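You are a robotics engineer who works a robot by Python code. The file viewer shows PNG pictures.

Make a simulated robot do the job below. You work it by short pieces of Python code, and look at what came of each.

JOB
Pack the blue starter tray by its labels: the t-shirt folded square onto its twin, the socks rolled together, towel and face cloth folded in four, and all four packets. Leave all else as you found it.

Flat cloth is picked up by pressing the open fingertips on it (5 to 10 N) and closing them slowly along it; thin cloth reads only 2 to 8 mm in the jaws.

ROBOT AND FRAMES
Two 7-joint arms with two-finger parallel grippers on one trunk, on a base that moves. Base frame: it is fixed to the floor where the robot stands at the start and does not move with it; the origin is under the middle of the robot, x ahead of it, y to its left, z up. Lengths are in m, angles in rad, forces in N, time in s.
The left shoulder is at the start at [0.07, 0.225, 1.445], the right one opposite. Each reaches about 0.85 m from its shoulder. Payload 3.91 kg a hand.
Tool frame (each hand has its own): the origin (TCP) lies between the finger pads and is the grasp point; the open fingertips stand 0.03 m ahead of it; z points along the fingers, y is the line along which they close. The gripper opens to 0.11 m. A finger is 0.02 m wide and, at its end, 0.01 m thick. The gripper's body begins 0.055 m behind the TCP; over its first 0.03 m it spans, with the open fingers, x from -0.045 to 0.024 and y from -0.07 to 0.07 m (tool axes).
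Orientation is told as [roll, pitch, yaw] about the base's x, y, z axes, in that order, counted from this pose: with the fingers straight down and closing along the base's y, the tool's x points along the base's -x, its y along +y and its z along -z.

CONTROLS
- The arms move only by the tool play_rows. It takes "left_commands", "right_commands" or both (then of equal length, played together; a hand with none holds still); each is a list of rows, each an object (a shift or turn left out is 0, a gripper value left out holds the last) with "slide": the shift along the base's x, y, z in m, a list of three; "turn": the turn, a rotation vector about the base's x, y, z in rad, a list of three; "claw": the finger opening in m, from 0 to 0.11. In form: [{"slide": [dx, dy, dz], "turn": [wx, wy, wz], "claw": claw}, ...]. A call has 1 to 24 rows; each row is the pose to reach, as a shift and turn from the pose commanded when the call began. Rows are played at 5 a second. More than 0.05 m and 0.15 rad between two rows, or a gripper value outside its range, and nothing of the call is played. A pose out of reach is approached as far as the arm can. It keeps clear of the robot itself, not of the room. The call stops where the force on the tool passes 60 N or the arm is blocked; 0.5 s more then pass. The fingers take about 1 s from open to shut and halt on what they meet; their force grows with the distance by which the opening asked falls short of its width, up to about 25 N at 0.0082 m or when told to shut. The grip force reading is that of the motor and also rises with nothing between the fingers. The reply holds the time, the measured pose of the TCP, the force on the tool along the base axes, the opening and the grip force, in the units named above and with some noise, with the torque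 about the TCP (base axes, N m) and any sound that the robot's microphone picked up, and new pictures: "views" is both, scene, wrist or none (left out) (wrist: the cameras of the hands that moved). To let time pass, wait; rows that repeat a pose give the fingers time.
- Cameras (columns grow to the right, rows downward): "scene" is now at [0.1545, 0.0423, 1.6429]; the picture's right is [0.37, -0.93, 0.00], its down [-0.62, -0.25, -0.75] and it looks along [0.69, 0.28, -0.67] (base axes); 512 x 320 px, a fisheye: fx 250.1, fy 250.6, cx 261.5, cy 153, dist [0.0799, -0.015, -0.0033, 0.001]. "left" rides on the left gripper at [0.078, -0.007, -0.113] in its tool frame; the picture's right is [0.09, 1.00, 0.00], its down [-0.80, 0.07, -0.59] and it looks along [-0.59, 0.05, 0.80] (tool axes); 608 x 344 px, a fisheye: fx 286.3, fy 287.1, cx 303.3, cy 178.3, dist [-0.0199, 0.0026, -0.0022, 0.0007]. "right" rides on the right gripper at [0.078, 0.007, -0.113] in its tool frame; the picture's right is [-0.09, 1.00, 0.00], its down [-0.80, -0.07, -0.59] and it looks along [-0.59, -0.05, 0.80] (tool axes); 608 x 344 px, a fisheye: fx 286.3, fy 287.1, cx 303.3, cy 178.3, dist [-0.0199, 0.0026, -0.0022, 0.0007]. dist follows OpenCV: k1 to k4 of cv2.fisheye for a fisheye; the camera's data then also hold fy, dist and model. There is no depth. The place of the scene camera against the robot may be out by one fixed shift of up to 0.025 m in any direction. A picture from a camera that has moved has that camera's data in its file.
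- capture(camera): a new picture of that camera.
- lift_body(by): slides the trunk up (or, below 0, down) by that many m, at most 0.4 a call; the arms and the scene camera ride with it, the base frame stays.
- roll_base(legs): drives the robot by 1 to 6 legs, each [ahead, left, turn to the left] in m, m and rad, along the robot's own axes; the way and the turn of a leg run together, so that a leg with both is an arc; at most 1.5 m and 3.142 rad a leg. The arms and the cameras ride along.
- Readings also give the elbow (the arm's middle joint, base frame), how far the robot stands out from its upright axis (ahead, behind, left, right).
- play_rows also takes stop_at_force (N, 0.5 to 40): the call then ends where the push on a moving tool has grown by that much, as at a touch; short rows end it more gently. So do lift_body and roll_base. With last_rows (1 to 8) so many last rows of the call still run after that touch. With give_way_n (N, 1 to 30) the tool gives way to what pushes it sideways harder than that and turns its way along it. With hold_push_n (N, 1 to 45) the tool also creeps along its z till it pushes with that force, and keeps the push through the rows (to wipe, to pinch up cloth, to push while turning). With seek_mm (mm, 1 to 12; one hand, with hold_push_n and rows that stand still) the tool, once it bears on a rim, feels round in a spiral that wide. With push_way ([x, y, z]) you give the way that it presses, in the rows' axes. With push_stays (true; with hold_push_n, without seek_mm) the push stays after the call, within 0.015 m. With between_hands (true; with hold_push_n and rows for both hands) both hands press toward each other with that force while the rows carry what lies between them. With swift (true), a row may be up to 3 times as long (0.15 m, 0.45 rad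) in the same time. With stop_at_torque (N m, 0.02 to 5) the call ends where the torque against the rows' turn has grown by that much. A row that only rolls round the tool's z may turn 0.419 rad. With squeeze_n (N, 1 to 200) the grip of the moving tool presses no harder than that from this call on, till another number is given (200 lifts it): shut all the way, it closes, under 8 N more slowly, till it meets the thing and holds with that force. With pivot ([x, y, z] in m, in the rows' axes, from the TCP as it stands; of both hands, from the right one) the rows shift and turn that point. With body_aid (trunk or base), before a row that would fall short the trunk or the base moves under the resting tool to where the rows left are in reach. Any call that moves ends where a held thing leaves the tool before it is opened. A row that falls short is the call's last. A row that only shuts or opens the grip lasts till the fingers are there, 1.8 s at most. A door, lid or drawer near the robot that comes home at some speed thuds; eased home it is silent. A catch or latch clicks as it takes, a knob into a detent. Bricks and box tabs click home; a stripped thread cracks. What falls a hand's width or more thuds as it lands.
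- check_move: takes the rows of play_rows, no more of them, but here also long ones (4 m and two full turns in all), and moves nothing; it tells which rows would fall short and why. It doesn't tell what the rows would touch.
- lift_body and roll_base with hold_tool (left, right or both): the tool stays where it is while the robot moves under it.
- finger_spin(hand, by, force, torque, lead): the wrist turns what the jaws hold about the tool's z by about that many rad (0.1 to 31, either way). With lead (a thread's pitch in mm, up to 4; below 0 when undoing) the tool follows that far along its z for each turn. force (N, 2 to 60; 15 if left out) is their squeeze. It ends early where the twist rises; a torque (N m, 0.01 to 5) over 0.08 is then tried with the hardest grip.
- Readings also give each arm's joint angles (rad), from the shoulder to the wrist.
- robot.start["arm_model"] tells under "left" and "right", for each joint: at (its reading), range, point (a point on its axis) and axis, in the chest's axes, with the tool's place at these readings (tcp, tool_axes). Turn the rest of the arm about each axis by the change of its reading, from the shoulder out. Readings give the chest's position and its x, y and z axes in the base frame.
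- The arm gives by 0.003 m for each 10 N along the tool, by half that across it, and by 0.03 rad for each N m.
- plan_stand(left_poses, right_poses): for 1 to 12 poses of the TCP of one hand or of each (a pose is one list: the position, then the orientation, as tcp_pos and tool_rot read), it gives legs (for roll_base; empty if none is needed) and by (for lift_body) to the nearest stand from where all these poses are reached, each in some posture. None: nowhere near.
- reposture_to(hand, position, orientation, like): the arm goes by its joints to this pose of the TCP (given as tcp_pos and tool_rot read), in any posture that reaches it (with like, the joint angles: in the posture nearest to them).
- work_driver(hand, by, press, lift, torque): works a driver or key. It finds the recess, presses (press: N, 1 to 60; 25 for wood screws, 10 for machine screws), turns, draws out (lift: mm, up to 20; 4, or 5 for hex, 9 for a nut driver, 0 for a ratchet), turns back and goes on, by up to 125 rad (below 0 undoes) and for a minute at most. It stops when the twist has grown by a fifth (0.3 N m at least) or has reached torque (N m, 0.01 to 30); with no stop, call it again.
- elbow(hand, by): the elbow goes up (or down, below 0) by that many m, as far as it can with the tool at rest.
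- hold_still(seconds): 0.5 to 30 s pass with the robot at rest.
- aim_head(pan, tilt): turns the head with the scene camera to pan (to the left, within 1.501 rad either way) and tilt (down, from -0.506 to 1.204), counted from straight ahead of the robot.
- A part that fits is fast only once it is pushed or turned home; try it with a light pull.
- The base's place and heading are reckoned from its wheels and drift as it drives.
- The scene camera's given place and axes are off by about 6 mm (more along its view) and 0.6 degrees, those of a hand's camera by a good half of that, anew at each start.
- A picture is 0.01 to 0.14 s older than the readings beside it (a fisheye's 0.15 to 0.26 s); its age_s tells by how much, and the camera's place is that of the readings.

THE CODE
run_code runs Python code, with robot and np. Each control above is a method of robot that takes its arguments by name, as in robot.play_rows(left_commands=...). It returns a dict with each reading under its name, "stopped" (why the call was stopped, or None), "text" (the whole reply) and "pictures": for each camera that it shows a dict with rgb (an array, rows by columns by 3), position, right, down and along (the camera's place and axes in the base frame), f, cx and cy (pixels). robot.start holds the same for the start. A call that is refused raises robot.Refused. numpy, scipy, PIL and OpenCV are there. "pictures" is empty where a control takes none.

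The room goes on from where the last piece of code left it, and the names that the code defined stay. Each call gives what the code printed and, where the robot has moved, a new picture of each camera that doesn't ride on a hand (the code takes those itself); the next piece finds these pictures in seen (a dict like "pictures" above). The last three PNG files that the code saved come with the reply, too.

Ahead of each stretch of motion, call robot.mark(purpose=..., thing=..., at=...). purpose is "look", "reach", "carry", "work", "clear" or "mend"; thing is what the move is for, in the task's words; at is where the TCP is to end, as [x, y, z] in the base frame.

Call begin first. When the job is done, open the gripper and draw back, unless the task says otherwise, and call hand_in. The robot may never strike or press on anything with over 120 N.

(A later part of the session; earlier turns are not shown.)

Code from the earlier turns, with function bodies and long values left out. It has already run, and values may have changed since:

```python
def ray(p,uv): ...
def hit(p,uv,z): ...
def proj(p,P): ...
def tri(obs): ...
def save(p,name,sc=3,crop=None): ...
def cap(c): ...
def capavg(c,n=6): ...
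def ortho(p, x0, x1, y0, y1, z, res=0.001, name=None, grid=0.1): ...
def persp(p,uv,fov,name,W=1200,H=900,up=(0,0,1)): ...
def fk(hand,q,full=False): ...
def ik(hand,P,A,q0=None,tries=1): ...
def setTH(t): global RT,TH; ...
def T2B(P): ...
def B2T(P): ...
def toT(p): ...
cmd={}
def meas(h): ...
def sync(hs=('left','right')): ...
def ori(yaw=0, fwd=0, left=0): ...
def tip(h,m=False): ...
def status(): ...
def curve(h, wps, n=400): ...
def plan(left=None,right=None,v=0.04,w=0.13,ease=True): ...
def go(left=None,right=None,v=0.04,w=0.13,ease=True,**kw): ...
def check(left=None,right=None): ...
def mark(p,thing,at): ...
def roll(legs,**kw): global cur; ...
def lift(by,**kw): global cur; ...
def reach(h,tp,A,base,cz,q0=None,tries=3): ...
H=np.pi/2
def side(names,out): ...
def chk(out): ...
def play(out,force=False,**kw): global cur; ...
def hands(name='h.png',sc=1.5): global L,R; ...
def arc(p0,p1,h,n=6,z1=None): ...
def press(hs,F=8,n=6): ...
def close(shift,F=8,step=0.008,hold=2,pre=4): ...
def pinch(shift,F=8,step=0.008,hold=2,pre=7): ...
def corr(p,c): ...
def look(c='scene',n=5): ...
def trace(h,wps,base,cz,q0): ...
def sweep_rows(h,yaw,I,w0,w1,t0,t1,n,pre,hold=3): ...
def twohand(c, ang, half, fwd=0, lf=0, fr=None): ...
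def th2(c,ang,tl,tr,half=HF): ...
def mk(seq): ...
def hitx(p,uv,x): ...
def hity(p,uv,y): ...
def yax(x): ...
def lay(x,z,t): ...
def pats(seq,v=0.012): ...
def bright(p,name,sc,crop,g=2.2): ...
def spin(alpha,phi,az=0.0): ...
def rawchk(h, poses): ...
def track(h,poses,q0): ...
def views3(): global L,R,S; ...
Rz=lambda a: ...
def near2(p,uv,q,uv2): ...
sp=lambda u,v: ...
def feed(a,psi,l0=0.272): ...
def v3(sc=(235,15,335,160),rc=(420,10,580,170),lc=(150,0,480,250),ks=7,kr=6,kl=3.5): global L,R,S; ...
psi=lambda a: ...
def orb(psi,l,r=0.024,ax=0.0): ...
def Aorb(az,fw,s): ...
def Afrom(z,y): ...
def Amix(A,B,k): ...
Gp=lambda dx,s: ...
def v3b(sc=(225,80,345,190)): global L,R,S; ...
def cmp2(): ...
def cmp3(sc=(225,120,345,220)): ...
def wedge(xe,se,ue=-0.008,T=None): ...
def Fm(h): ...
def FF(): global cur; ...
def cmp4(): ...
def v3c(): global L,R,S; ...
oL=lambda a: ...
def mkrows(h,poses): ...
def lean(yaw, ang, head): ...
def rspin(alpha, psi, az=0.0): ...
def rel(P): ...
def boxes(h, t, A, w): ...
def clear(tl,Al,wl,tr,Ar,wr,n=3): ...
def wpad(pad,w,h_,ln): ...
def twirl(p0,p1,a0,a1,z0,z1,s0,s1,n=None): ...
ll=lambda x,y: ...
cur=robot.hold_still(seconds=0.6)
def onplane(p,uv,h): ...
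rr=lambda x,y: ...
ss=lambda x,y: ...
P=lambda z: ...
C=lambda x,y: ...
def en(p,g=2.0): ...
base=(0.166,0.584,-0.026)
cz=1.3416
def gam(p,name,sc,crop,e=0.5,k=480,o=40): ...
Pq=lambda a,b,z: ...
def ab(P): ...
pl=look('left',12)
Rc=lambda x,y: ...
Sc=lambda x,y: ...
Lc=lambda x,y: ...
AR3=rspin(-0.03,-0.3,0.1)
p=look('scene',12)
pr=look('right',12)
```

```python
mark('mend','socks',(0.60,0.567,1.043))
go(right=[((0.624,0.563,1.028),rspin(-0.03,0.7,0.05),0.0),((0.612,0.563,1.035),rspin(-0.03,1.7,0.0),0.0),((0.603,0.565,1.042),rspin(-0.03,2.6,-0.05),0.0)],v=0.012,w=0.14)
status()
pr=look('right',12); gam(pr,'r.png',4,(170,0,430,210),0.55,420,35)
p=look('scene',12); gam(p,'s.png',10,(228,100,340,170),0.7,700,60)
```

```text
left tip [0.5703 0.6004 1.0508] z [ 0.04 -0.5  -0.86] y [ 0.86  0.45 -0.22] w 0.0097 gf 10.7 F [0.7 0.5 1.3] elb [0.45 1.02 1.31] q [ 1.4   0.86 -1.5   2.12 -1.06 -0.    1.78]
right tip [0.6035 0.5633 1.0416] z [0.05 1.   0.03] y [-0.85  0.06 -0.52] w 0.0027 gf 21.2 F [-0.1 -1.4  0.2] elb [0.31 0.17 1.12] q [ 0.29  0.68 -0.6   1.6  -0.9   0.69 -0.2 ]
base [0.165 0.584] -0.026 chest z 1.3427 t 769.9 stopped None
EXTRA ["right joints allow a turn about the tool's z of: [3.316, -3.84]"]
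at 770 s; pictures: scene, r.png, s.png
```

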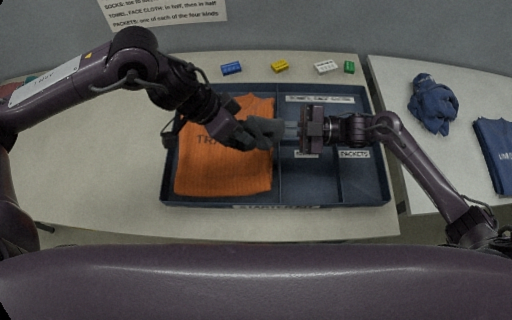

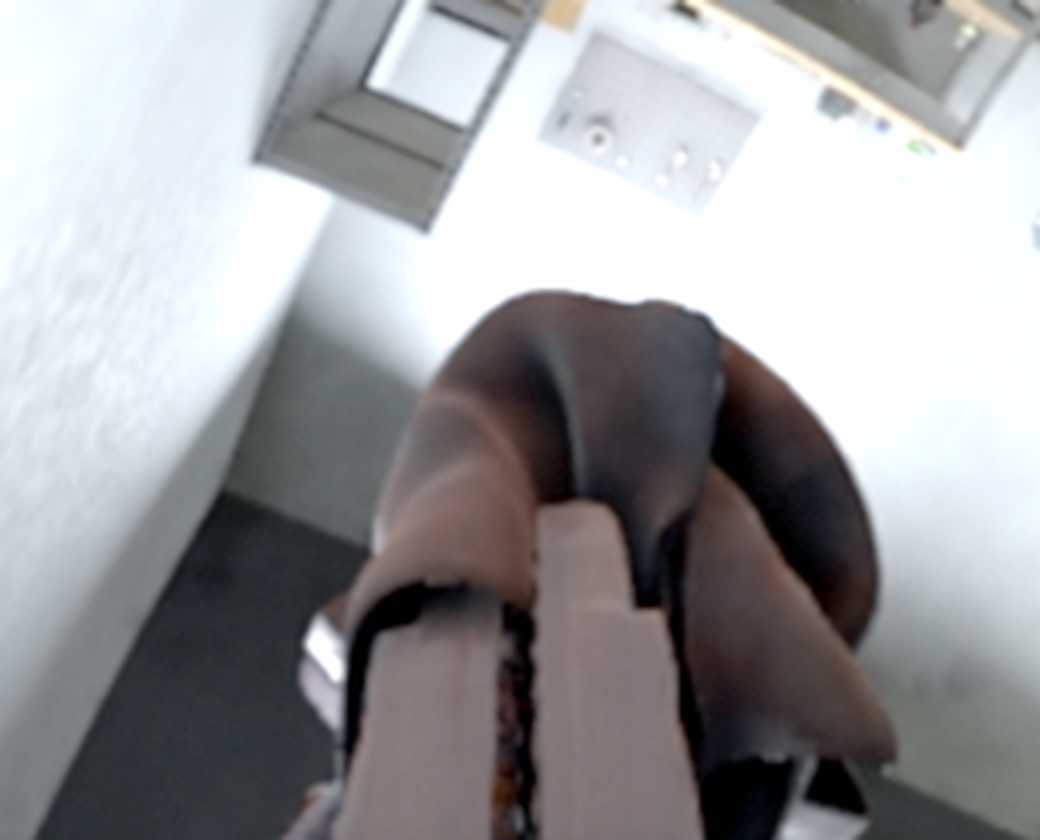

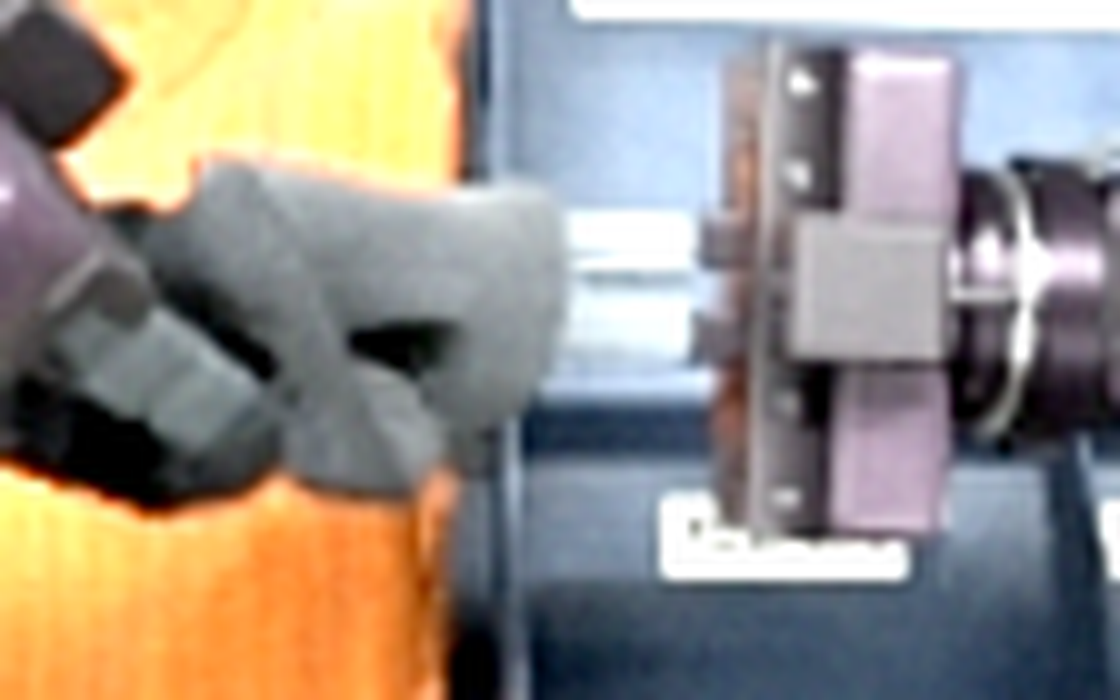

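```python
print(clear(tip('left'),cmd['left'][1],0.01,(0.588,0.567,1.042),rspin(-0.03,4.6,-0.05),0.003,2))
mark('mend','socks',(0.588,0.567,1.042))
go(right=[((0.594,0.565,1.041),rspin(-0.03,3.6,-0.05),0.0),((0.588,0.567,1.042),rspin(-0.03,4.6,-0.05),0.0)],v=0.012,w=0.14)
status()
pr=look('right',12); gam(pr,'r.png',4,(170,0,430,210),0.55,420,35)
p=look('scene',12); gam(p,'s.png',10,(228,100,340,170),0.7,700,60)
pl=look('left',12); gam(pl,'l.png',4,(200,50,440,220),0.55,420,35)
```

```text
[(0.024, 'Lf2', 'Rf1'), (0.028, 'Lf1', 'Rf1')]
left tip [0.5703 0.6007 1.051 ] z [ 0.04 -0.5  -0.86] y [ 0.86  0.45 -0.23] w 0.0101 gf 11.1 F [1.2 1.7 2.1] elb [0.45 1.02 1.31] q [ 1.4   0.86 -1.5   2.12 -1.06 -0.    1.78]
right tip [0.5882 0.5658 1.0413] z [0.05 1.   0.02] y [-0.11 -0.02  0.99] w 0.0027 gf 21.4 F [-2.  -0.1  1.9] elb [0.28 0.22 1.08] q [ 0.15  0.5  -0.31  1.6  -1.21  0.51  1.65]
base [0.165 0.584] -0.026 chest z 1.3424 t 773.7 stopped None
EXTRA ["right joints allow a turn about the tool's z of: [1.396, -5.76]"]
at 775 s; pictures: scene, r.png, s.png, l.png
```

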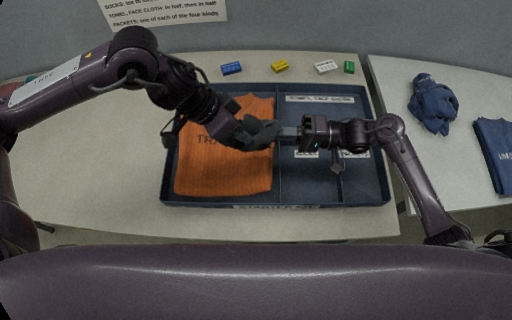

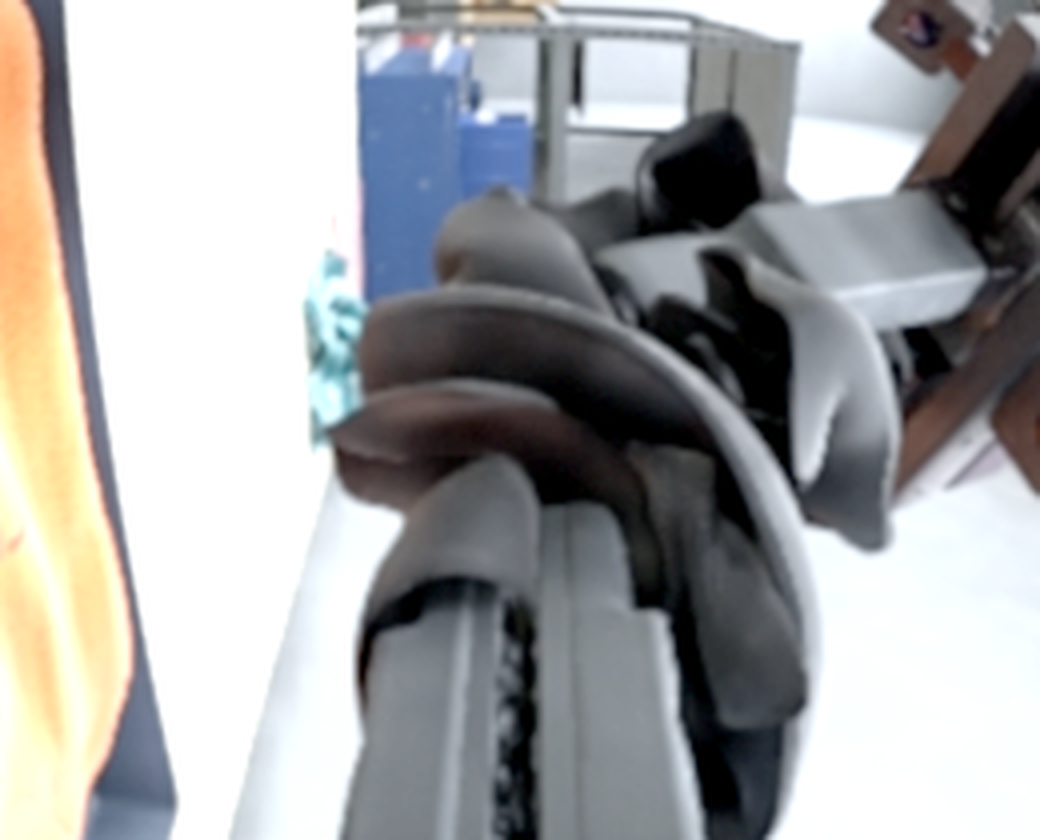

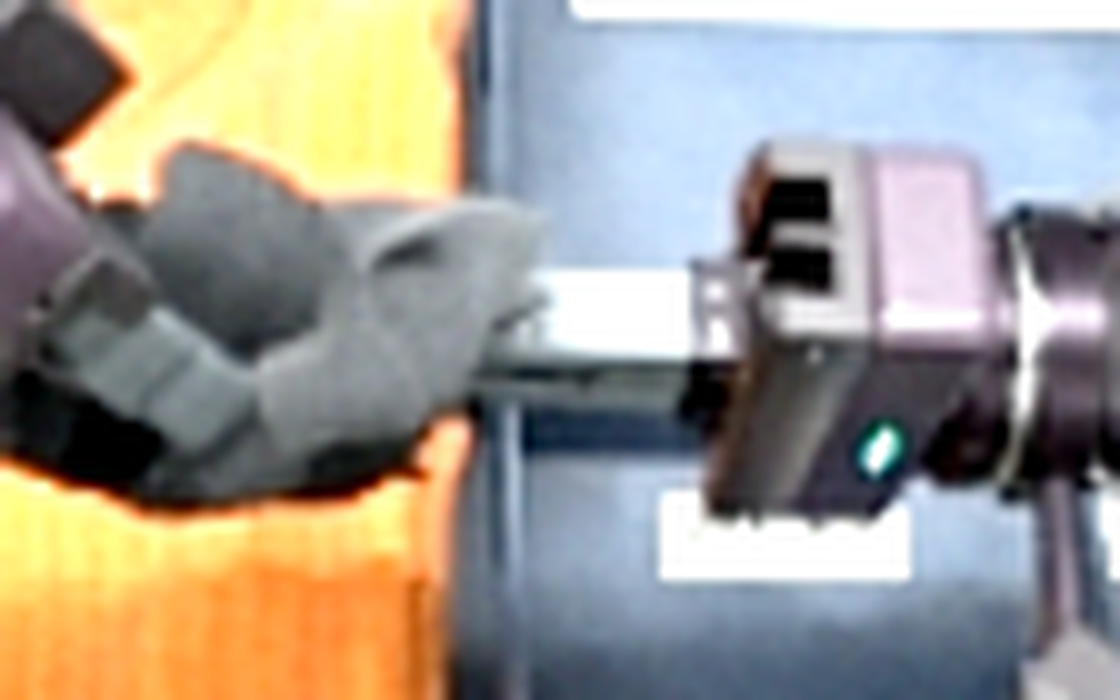

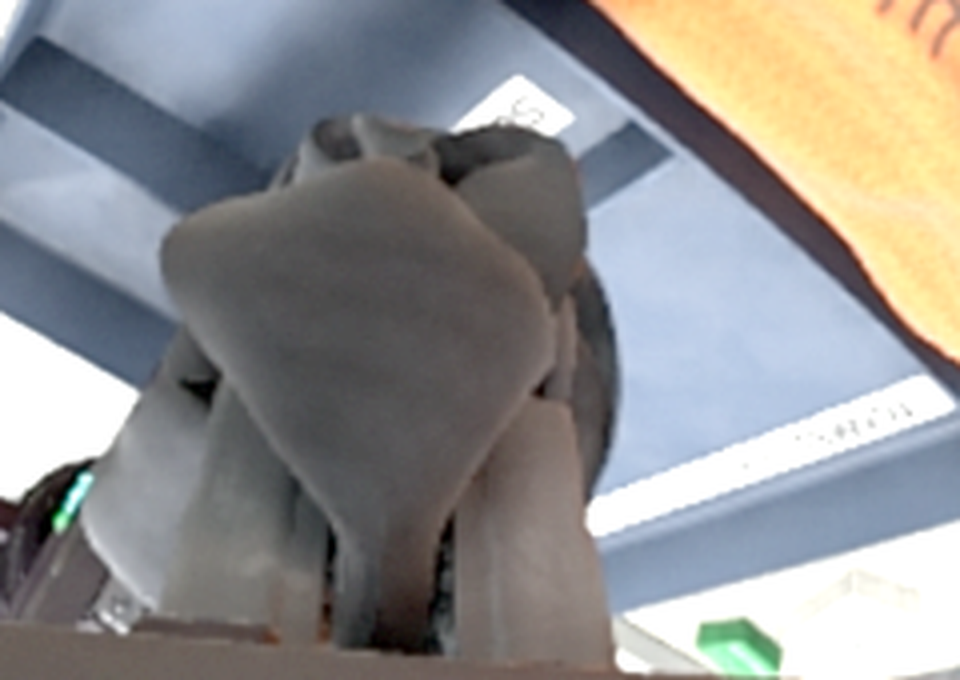

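```python
mark('mend','socks',(0.585,0.50,1.042))
go(right=[((0.589,0.569,1.042),rspin(-0.03,4.2,-0.05),0.0)],v=0.012,w=0.14,ease=False)
play({'right':[(cmd['right'][0],cmd['right'][1],0.0125)]},force=True,squeeze_n=30)
go(right=[((0.588,0.545,1.042),rspin(-0.03,3.95,-0.05),0.0125),((0.587,0.525,1.042),rspin(-0.03,3.7,-0.05),0.0125)],v=0.008,w=0.14)
status()
pr=look('right',12); gam(pr,'r.png',4,(170,0,430,210),0.55,420,35)
p=look('scene',12); gam(p,'s.png',10,(228,100,340,170),0.7,700,60)
```

```text
left tip [0.5703 0.5998 1.0503] z [ 0.04 -0.5  -0.86] y [ 0.86  0.45 -0.22] w 0.0097 gf 10.6 F [-0.3  0.7  0.7] elb [0.45 1.01 1.31] q [ 1.4   0.86 -1.5   2.12 -1.06 -0.    1.78]
right tip [0.5872 0.5234 1.0417] z [0.05 1.   0.03] y [-0.85  0.02  0.53] w 0.0129 gf 0.0 F [-1.9  1.2  2. ] elb [0.28 0.17 1.11] q [ 0.18  0.68 -0.41  1.61 -1.1   0.7   0.8 ]
base [0.165 0.584] -0.026 chest z 1.3424 t 778.2 stopped None
EXTRA ["right joints allow a turn about the tool's z of: [2.269, -4.887]"]
at 779 s; pictures: scene, r.png, s.png
```

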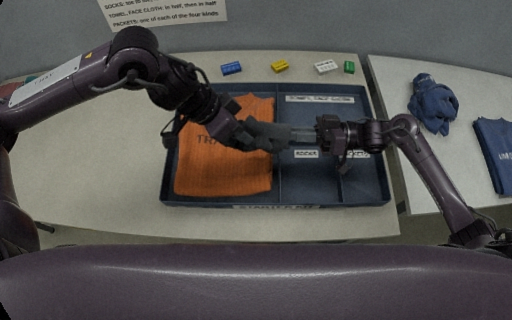

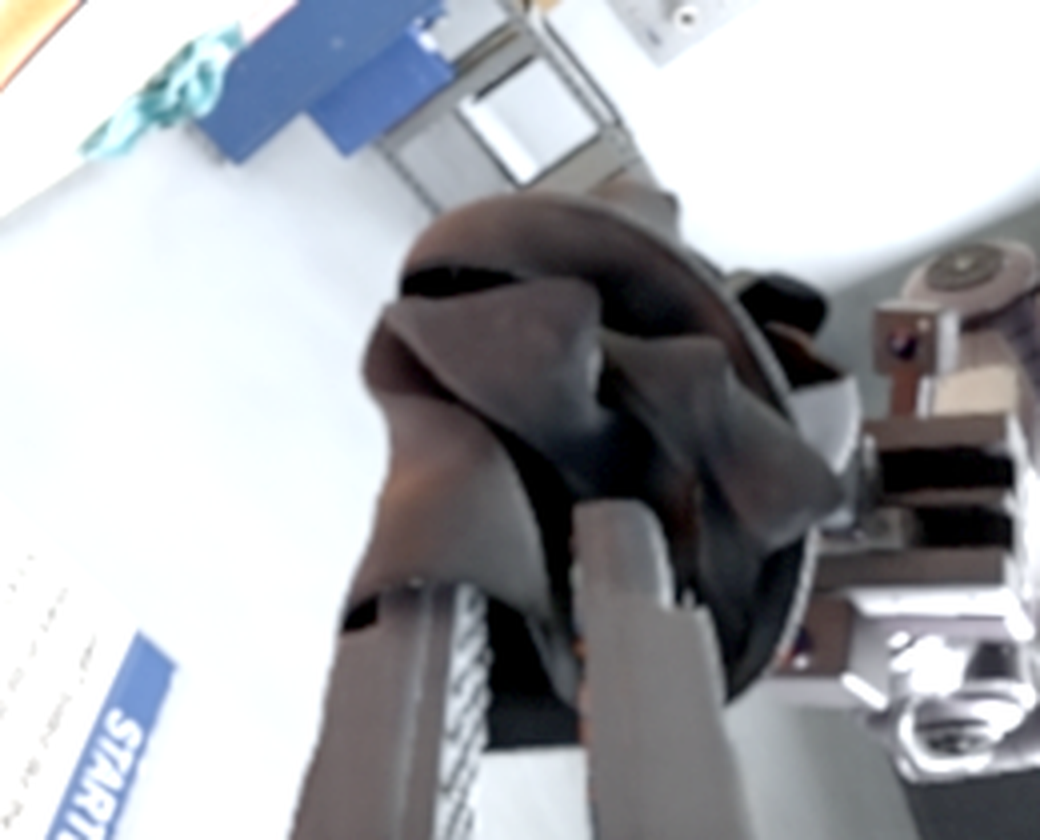

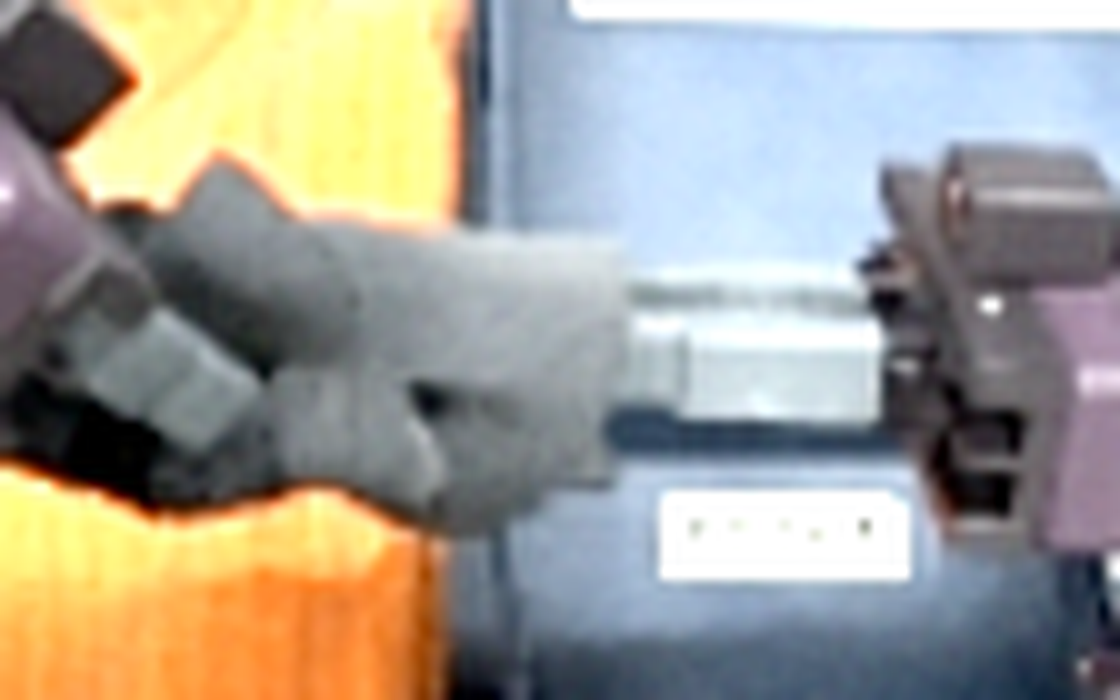

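```python
mark('mend','socks',(0.576,0.568,1.056))
play({'right':[(cmd['right'][0],cmd['right'][1],0.0)]},force=True,squeeze_n=20)
print(cur['right_width'],cur['right_grip_force'])
AL3=ori(-H+0.08,0,-0.4)
print(clear((0.57,0.60,1.05),AL3,0.01,(0.576,0.568,1.056),rspin(-0.03,4.5,-0.02),0.003,3))
print(clear((0.57,0.60,1.05),AL3,0.045,(0.57,0.592,1.068),rspin(-0.03,5.3,0),0.003,3))
print(clear((0.57,0.60,1.05),AL3,0.012,(0.57,0.588,1.068),rspin(-0.03,5.3,0),0.003,3))
go(left=[((0.57,0.60,1.05),AL3)],right=[((0.576,0.568,1.056),rspin(-0.03,4.5,-0.02),0.0)],v=0.012,w=0.12)
status()
pr=look('right',12); gam(pr,'r.png',4,(170,0,430,210),0.55,420,35)
p=look('scene',12); gam(p,'s.png',10,(228,100,340,170),0.7,700,60)
pl=look('left',12); gam(pl,'l.png',4,(200,50,440,220),0.55,420,35)
```

```text
0.0023 25.2
[(0.022, 'Lf2', 'Rf1'), (0.022, 'Lf2', 'Rf2'), (0.023, 'Lf1', 'Rf2')]
[(0.007, 'Lf2', 'Rf2'), (0.012, 'Lf1', 'Rf1'), (0.015, 'Lf2', 'Rf1')]
[(0.003, 'Lf2', 'Rf2'), (0.005, 'Lf1', 'Rf2'), (0.007, 'Lf1', 'Rf1')]
left tip [0.5705 0.6015 1.0512] z [-0.   -0.39 -0.92] y [ 1.    0.07 -0.03] w 0.0101 gf 10.7 F [-1.1  6.3  1. ] elb [0.48 0.99 1.32] q [ 1.49  0.74 -1.54  2.05 -1.19  0.03  1.41]
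right tip [0.5764 0.5653 1.0553] z [0.02 1.   0.03] y [-0.21 -0.02  0.98] w 0.0023 gf 25.5 F [-1.7 -4.6 -0.5] elb [0.28 0.21 1.09] q [ 0.14  0.53 -0.31  1.66 -1.2   0.53  1.6 ]
base [0.165 0.584] -0.026 chest z 1.3424 t 782.3 stopped None
EXTRA ["left joints allow a turn about the tool's z of: [4.538, -1.571]", "right joints allow a turn about the tool's z of: [1.396, -5.236]"]
at 783 s; pictures: scene, r.png, s.png, l.png
```

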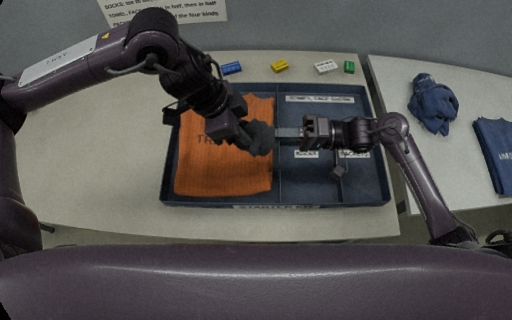

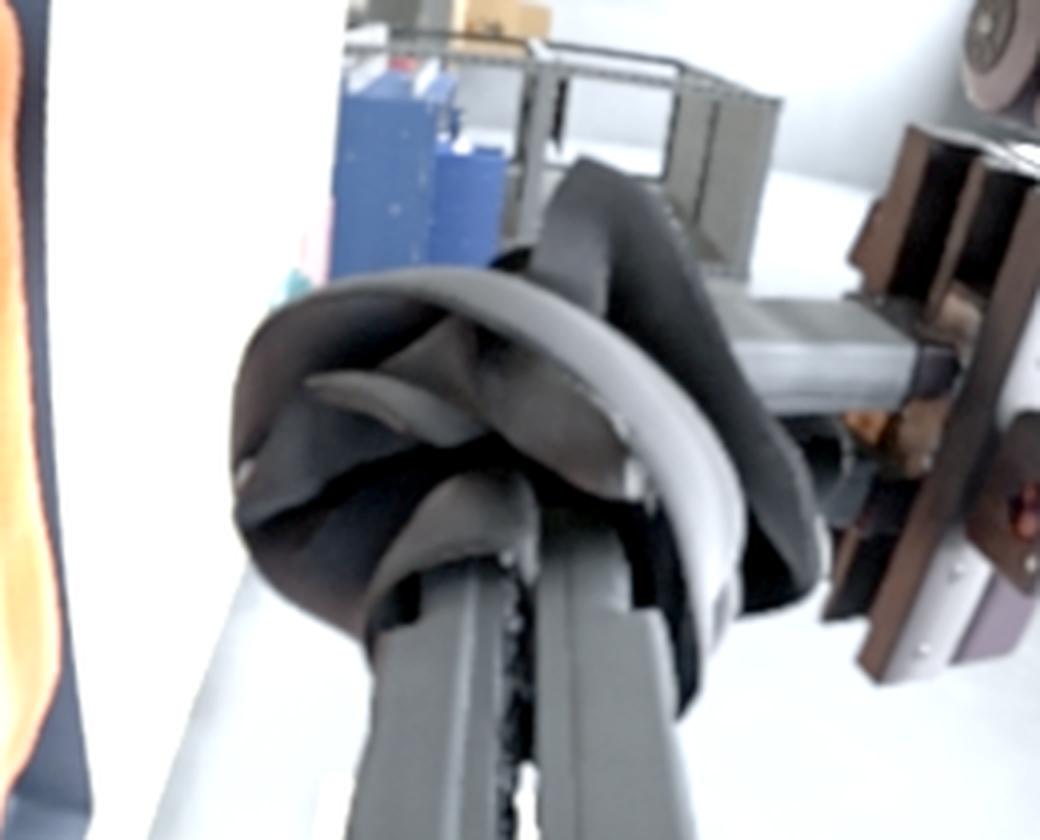

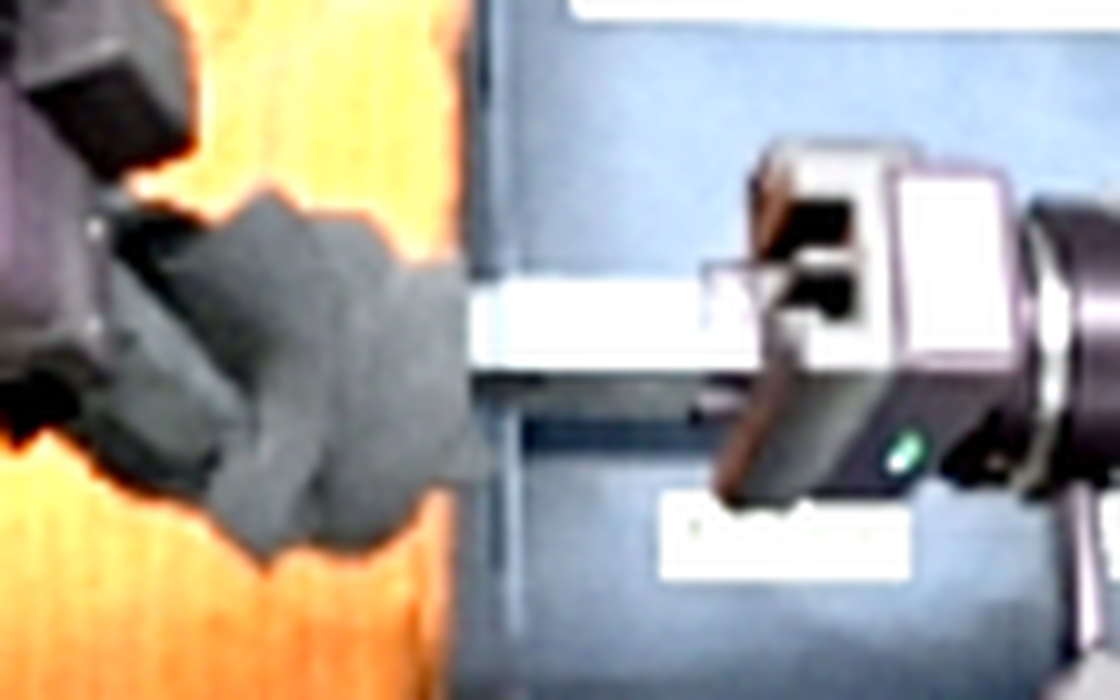

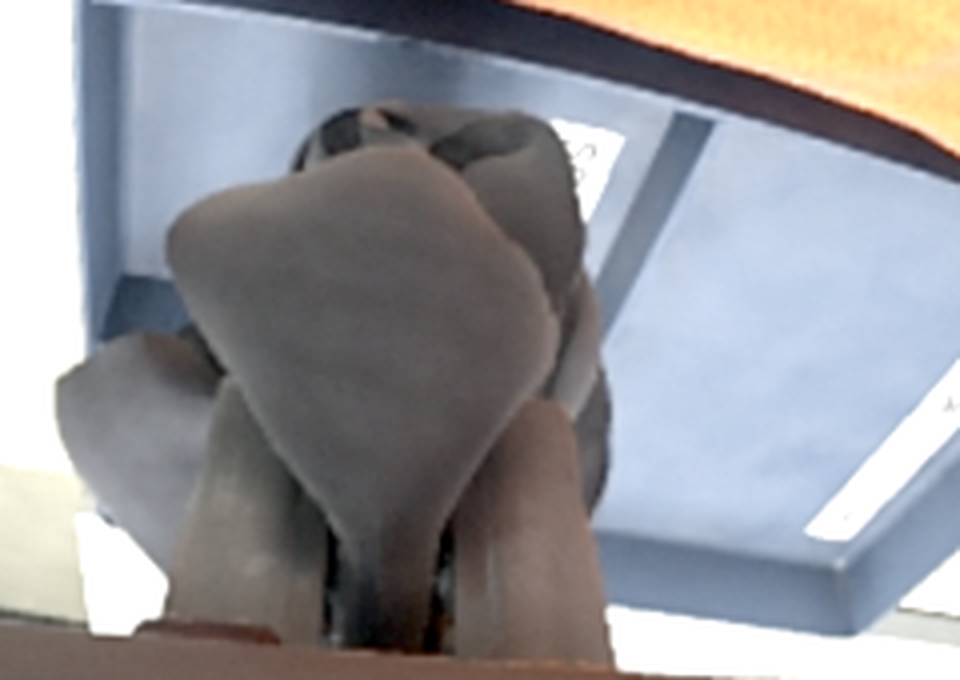

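```python
mark('mend','socks',(0.571,0.586,1.062))
ARp=rspin(-0.03,4.3,0)
print(clear((0.57,0.60,1.05),AL3,0.012,(0.571,0.585,1.062),ARp,0.003,3))
go(left=[((0.57,0.60,1.05),AL3,0.024),((0.57,0.60,1.05),AL3,0.04),((0.57,0.60,1.05),AL3,0.04)],
   right=[((0.576,0.564,1.056),rspin(-0.03,4.35,-0.02),0.0),((0.574,0.570,1.058),ARp,0.0),((0.571,0.586,1.062),ARp,0.0)],v=0.008,w=0.1,squeeze_n=25)
status()
pr=look('right',8); gam(pr,'r.png',4,(170,0,430,210),0.55,420,35)
p=look('scene',8); gam(p,'s.png',10,(218,100,330,170),0.7,700,60)
pl=look('left',8); gam(pl,'l.png',4,(180,30,440,220),0.55,420,35)
```

```text
[(0.005, 'Lf2', 'Rf2'), (0.006, 'Lf1', 'Rf2'), (0.007, 'Lf2', 'Rf1')]
left tip [0.5711 0.6032 1.0507] z [ 0.   -0.38 -0.93] y [ 1.    0.08 -0.03] w 0.0402 gf 1.4 F [-1.5  8.9  0.4] elb [0.48 0.99 1.33] q [ 1.5   0.74 -1.54  2.06 -1.2   0.03  1.41]
right tip [0.572  0.5818 1.0614] z [0.   1.   0.02] y [-0.4  -0.02  0.92] w 0.0023 gf 25.1 F [-2.5 -9.3 -0.3] elb [0.28 0.21 1.09] q [ 0.16  0.53 -0.36  1.7  -1.17  0.51  1.44]
base [0.165 0.584] -0.026 chest z 1.3424 t 784.1 stopped None
EXTRA ["left joints allow a turn about the tool's z of: [4.538, -1.571]", "right joints allow a turn about the tool's z of: [1.571, -4.887]"]
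at 786 s; pictures: scene, r.png, s.png, l.png
```

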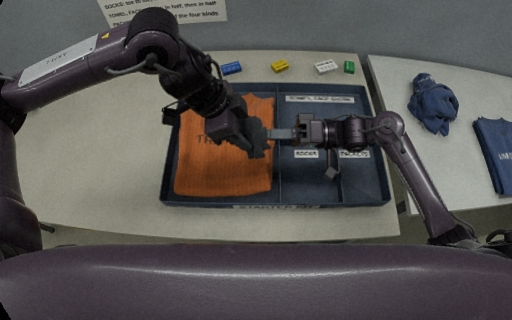

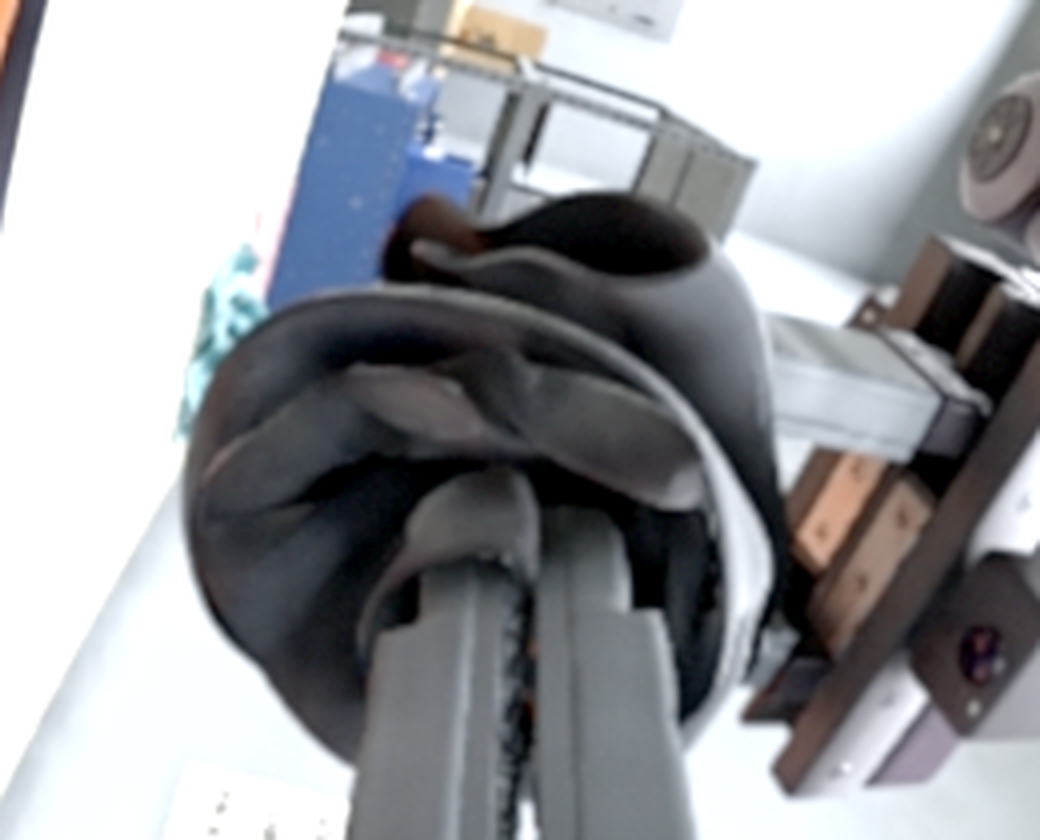

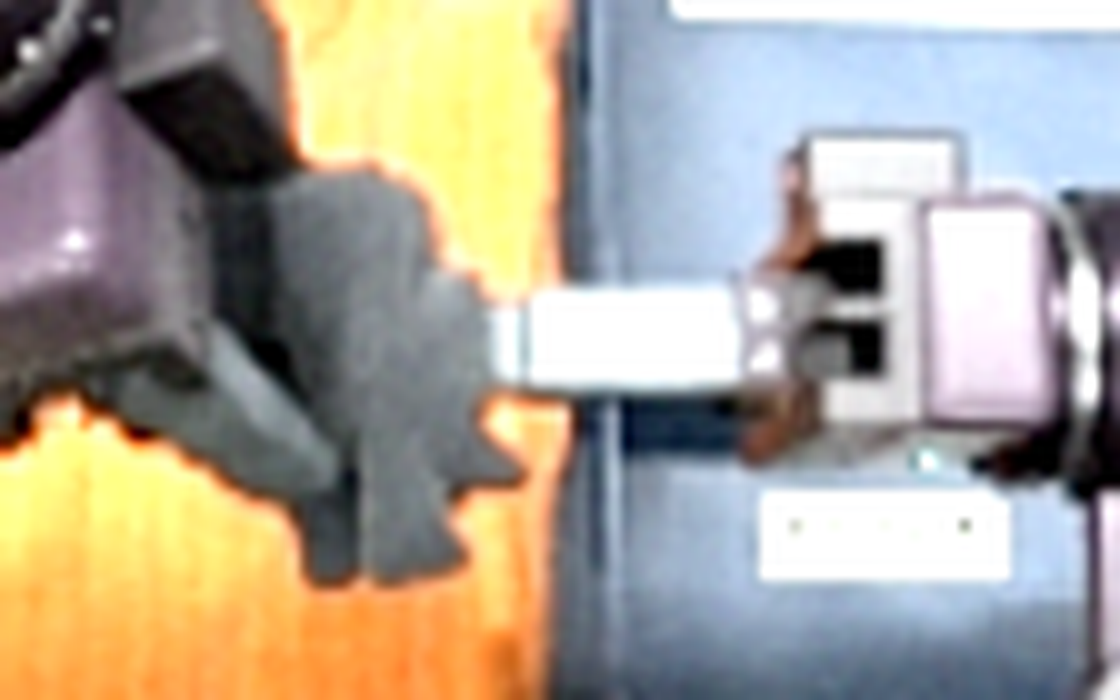

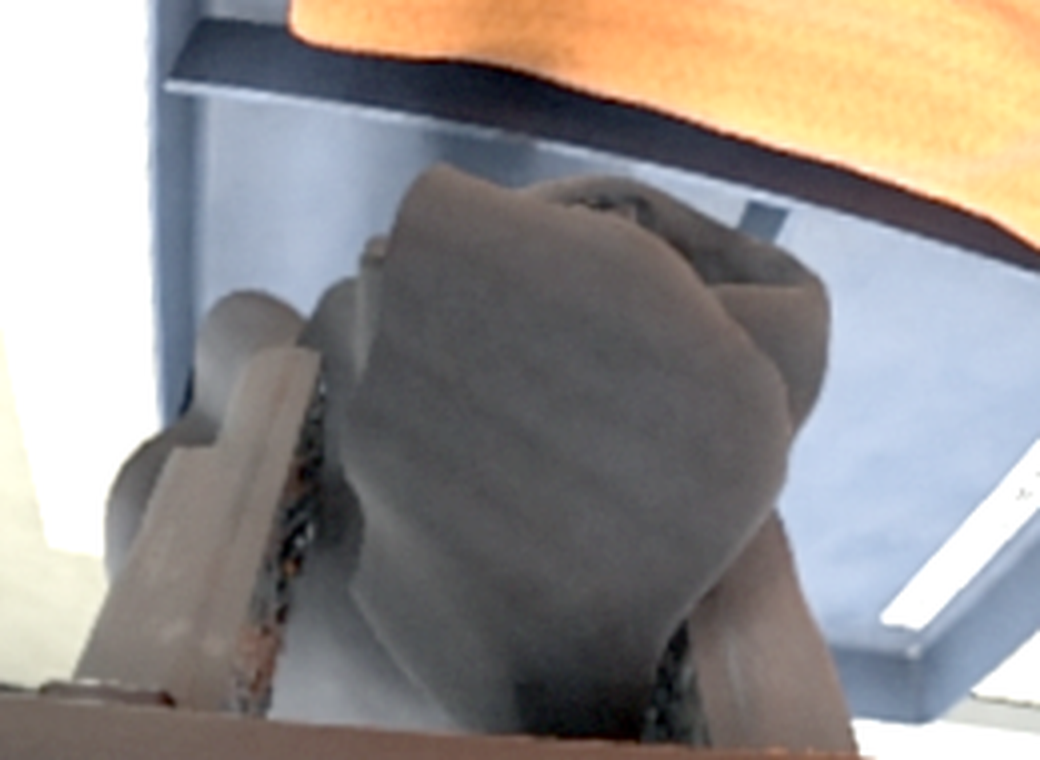

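```python
mark('mend','socks',(0.572,0.588,1.064))
go(left=[((0.57,0.60,1.05),AL3,0.045),((0.57,0.60,1.05),AL3,0.07),((0.57,0.598,1.046),AL3,0.09),((0.57,0.598,1.044),AL3,0.09)],
   right=[((0.572,0.572,1.062),ARp,0.0),((0.572,0.570,1.062),ARp,0.0),((0.572,0.574,1.062),ARp,0.0),((0.572,0.588,1.064),ARp,0.0)],v=0.008,w=0.1,squeeze_n=25)
status()
pr=look('right',8); gam(pr,'r.png',4,(170,0,430,210),0.55,420,35)
p=look('scene',8); gam(p,'s.png',10,(218,100,330,170),0.7,700,60)
pl=look('left',8); gam(pl,'l.png',3,(140,30,470,220),0.55,420,35)
```

```text
left tip [0.5698 0.5976 1.0441] z [-0.   -0.39 -0.92] y [ 1.    0.07 -0.03] w 0.0901 gf 0.3 F [ 0.1  3.5 -0.1] elb [0.48 0.99 1.32] q [ 1.48  0.73 -1.55  2.05 -1.18  0.01  1.4 ]
right tip [0.5722 0.5867 1.0642] z [0.   1.   0.03] y [-0.4  -0.02  0.92] w 0.0023 gf 25.4 F [-1.8 -0.4  0.4] elb [0.29 0.21 1.08] q [ 0.16  0.52 -0.36  1.7  -1.16  0.5   1.44]
base [0.165 0.584] -0.026 chest z 1.3424 t 787.9 stopped None
EXTRA ["left joints allow a turn about the tool's z of: [4.538, -1.571]", "right joints allow a turn about the tool's z of: [1.571, -4.887]"]
at 788 s; pictures: scene, r.png, s.png, l.png
```

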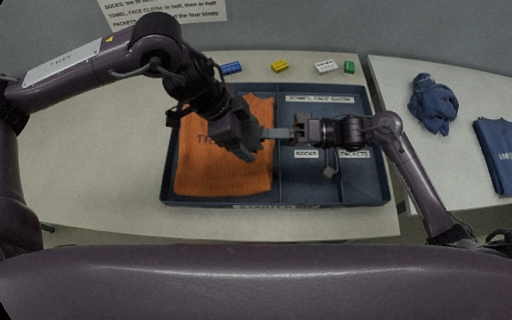

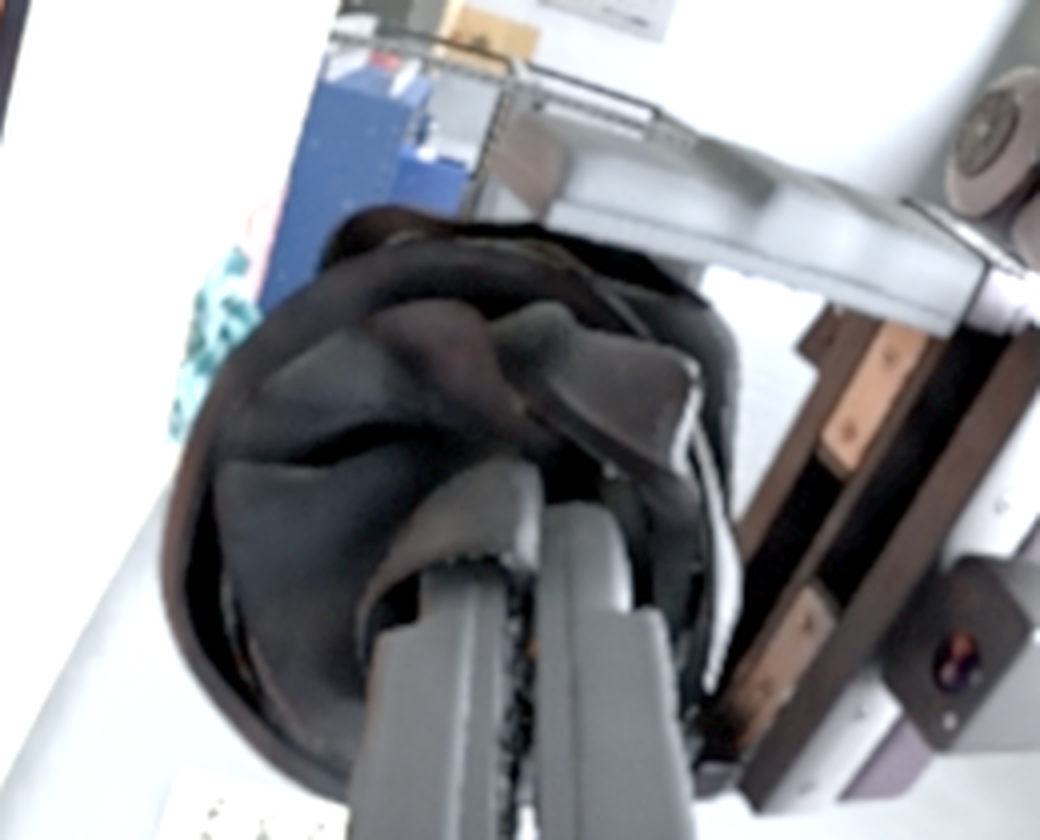

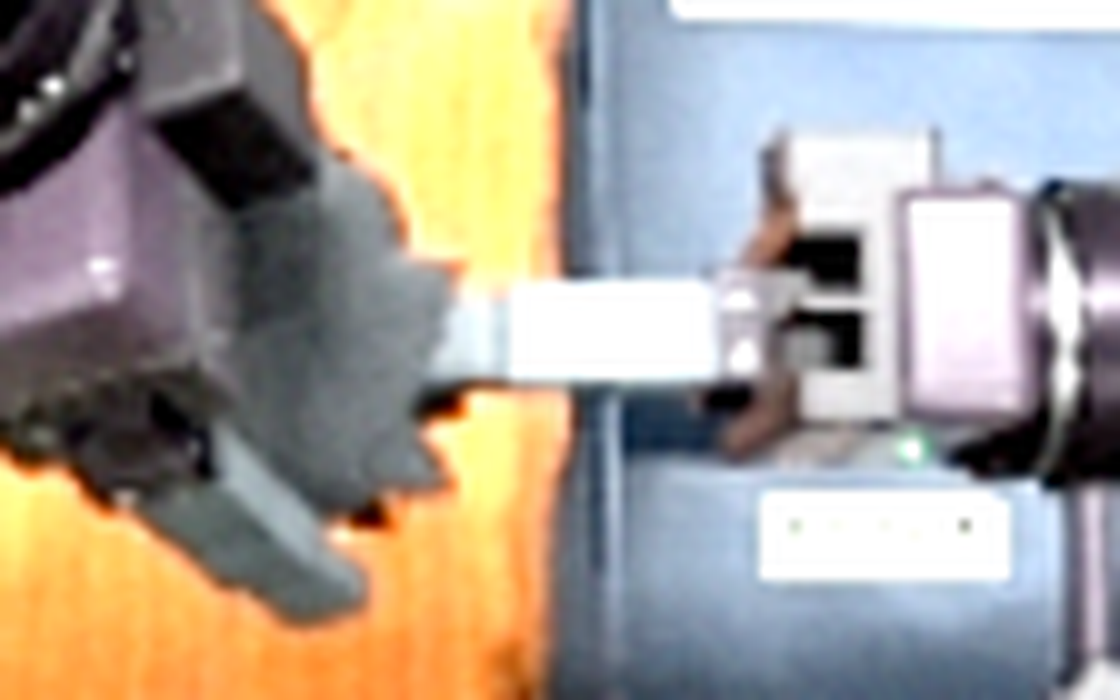

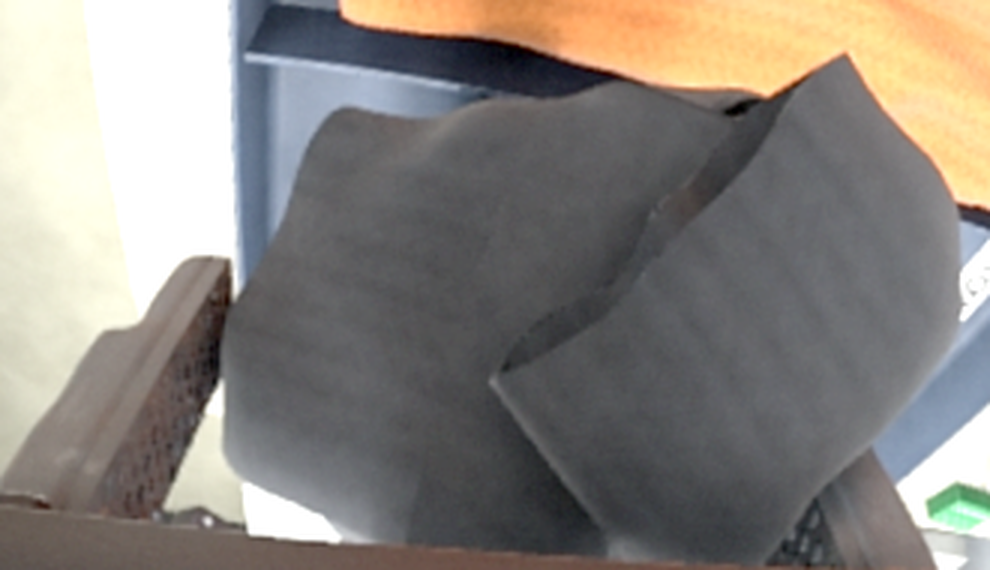

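```python
mark('mend','socks',(0.570,0.588,1.066))
go(left=[((0.568,0.598,1.048),AL3,0.09),((0.566,0.598,1.046),AL3,0.104)],
   right=[((0.571,0.588,1.064),rspin(-0.03,3.65,0),0.0),((0.570,0.588,1.066),rspin(-0.03,3.0,0),0.0)],v=0.008,w=0.13)
status()
pr=look('right',8); gam(pr,'r.png',4,(170,0,430,210),0.55,420,35)
p=look('scene',8); gam(p,'s.png',10,(218,100,330,170),0.7,700,60)
pl=look('left',8); gam(pl,'l.png',3,(140,30,470,220),0.55,420,35)
```

```text
left tip [0.5663 0.5967 1.0466] z [ 0.   -0.39 -0.92] y [ 1.    0.07 -0.03] w 0.1041 gf 0.2 F [-2.7  0.4  0.3] elb [0.48 0.99 1.32] q [ 1.48  0.74 -1.55  2.06 -1.18  0.01  1.42]
right tip [0.571  0.5866 1.0665] z [0.   1.   0.03] y [-0.99  0.   -0.14] w 0.0023 gf 25.2 F [-1.3  0.2  1.7] elb [0.3  0.18 1.11] q [ 0.23  0.67 -0.55  1.75 -0.93  0.61  0.25]
base [0.165 0.584] -0.026 chest z 1.3424 t 790.9 stopped None
EXTRA ["left joints allow a turn about the tool's z of: [4.538, -1.571]", "right joints allow a turn about the tool's z of: [2.967, -3.665]"]
at 791 s; pictures: scene, r.png, s.png, l.png
```

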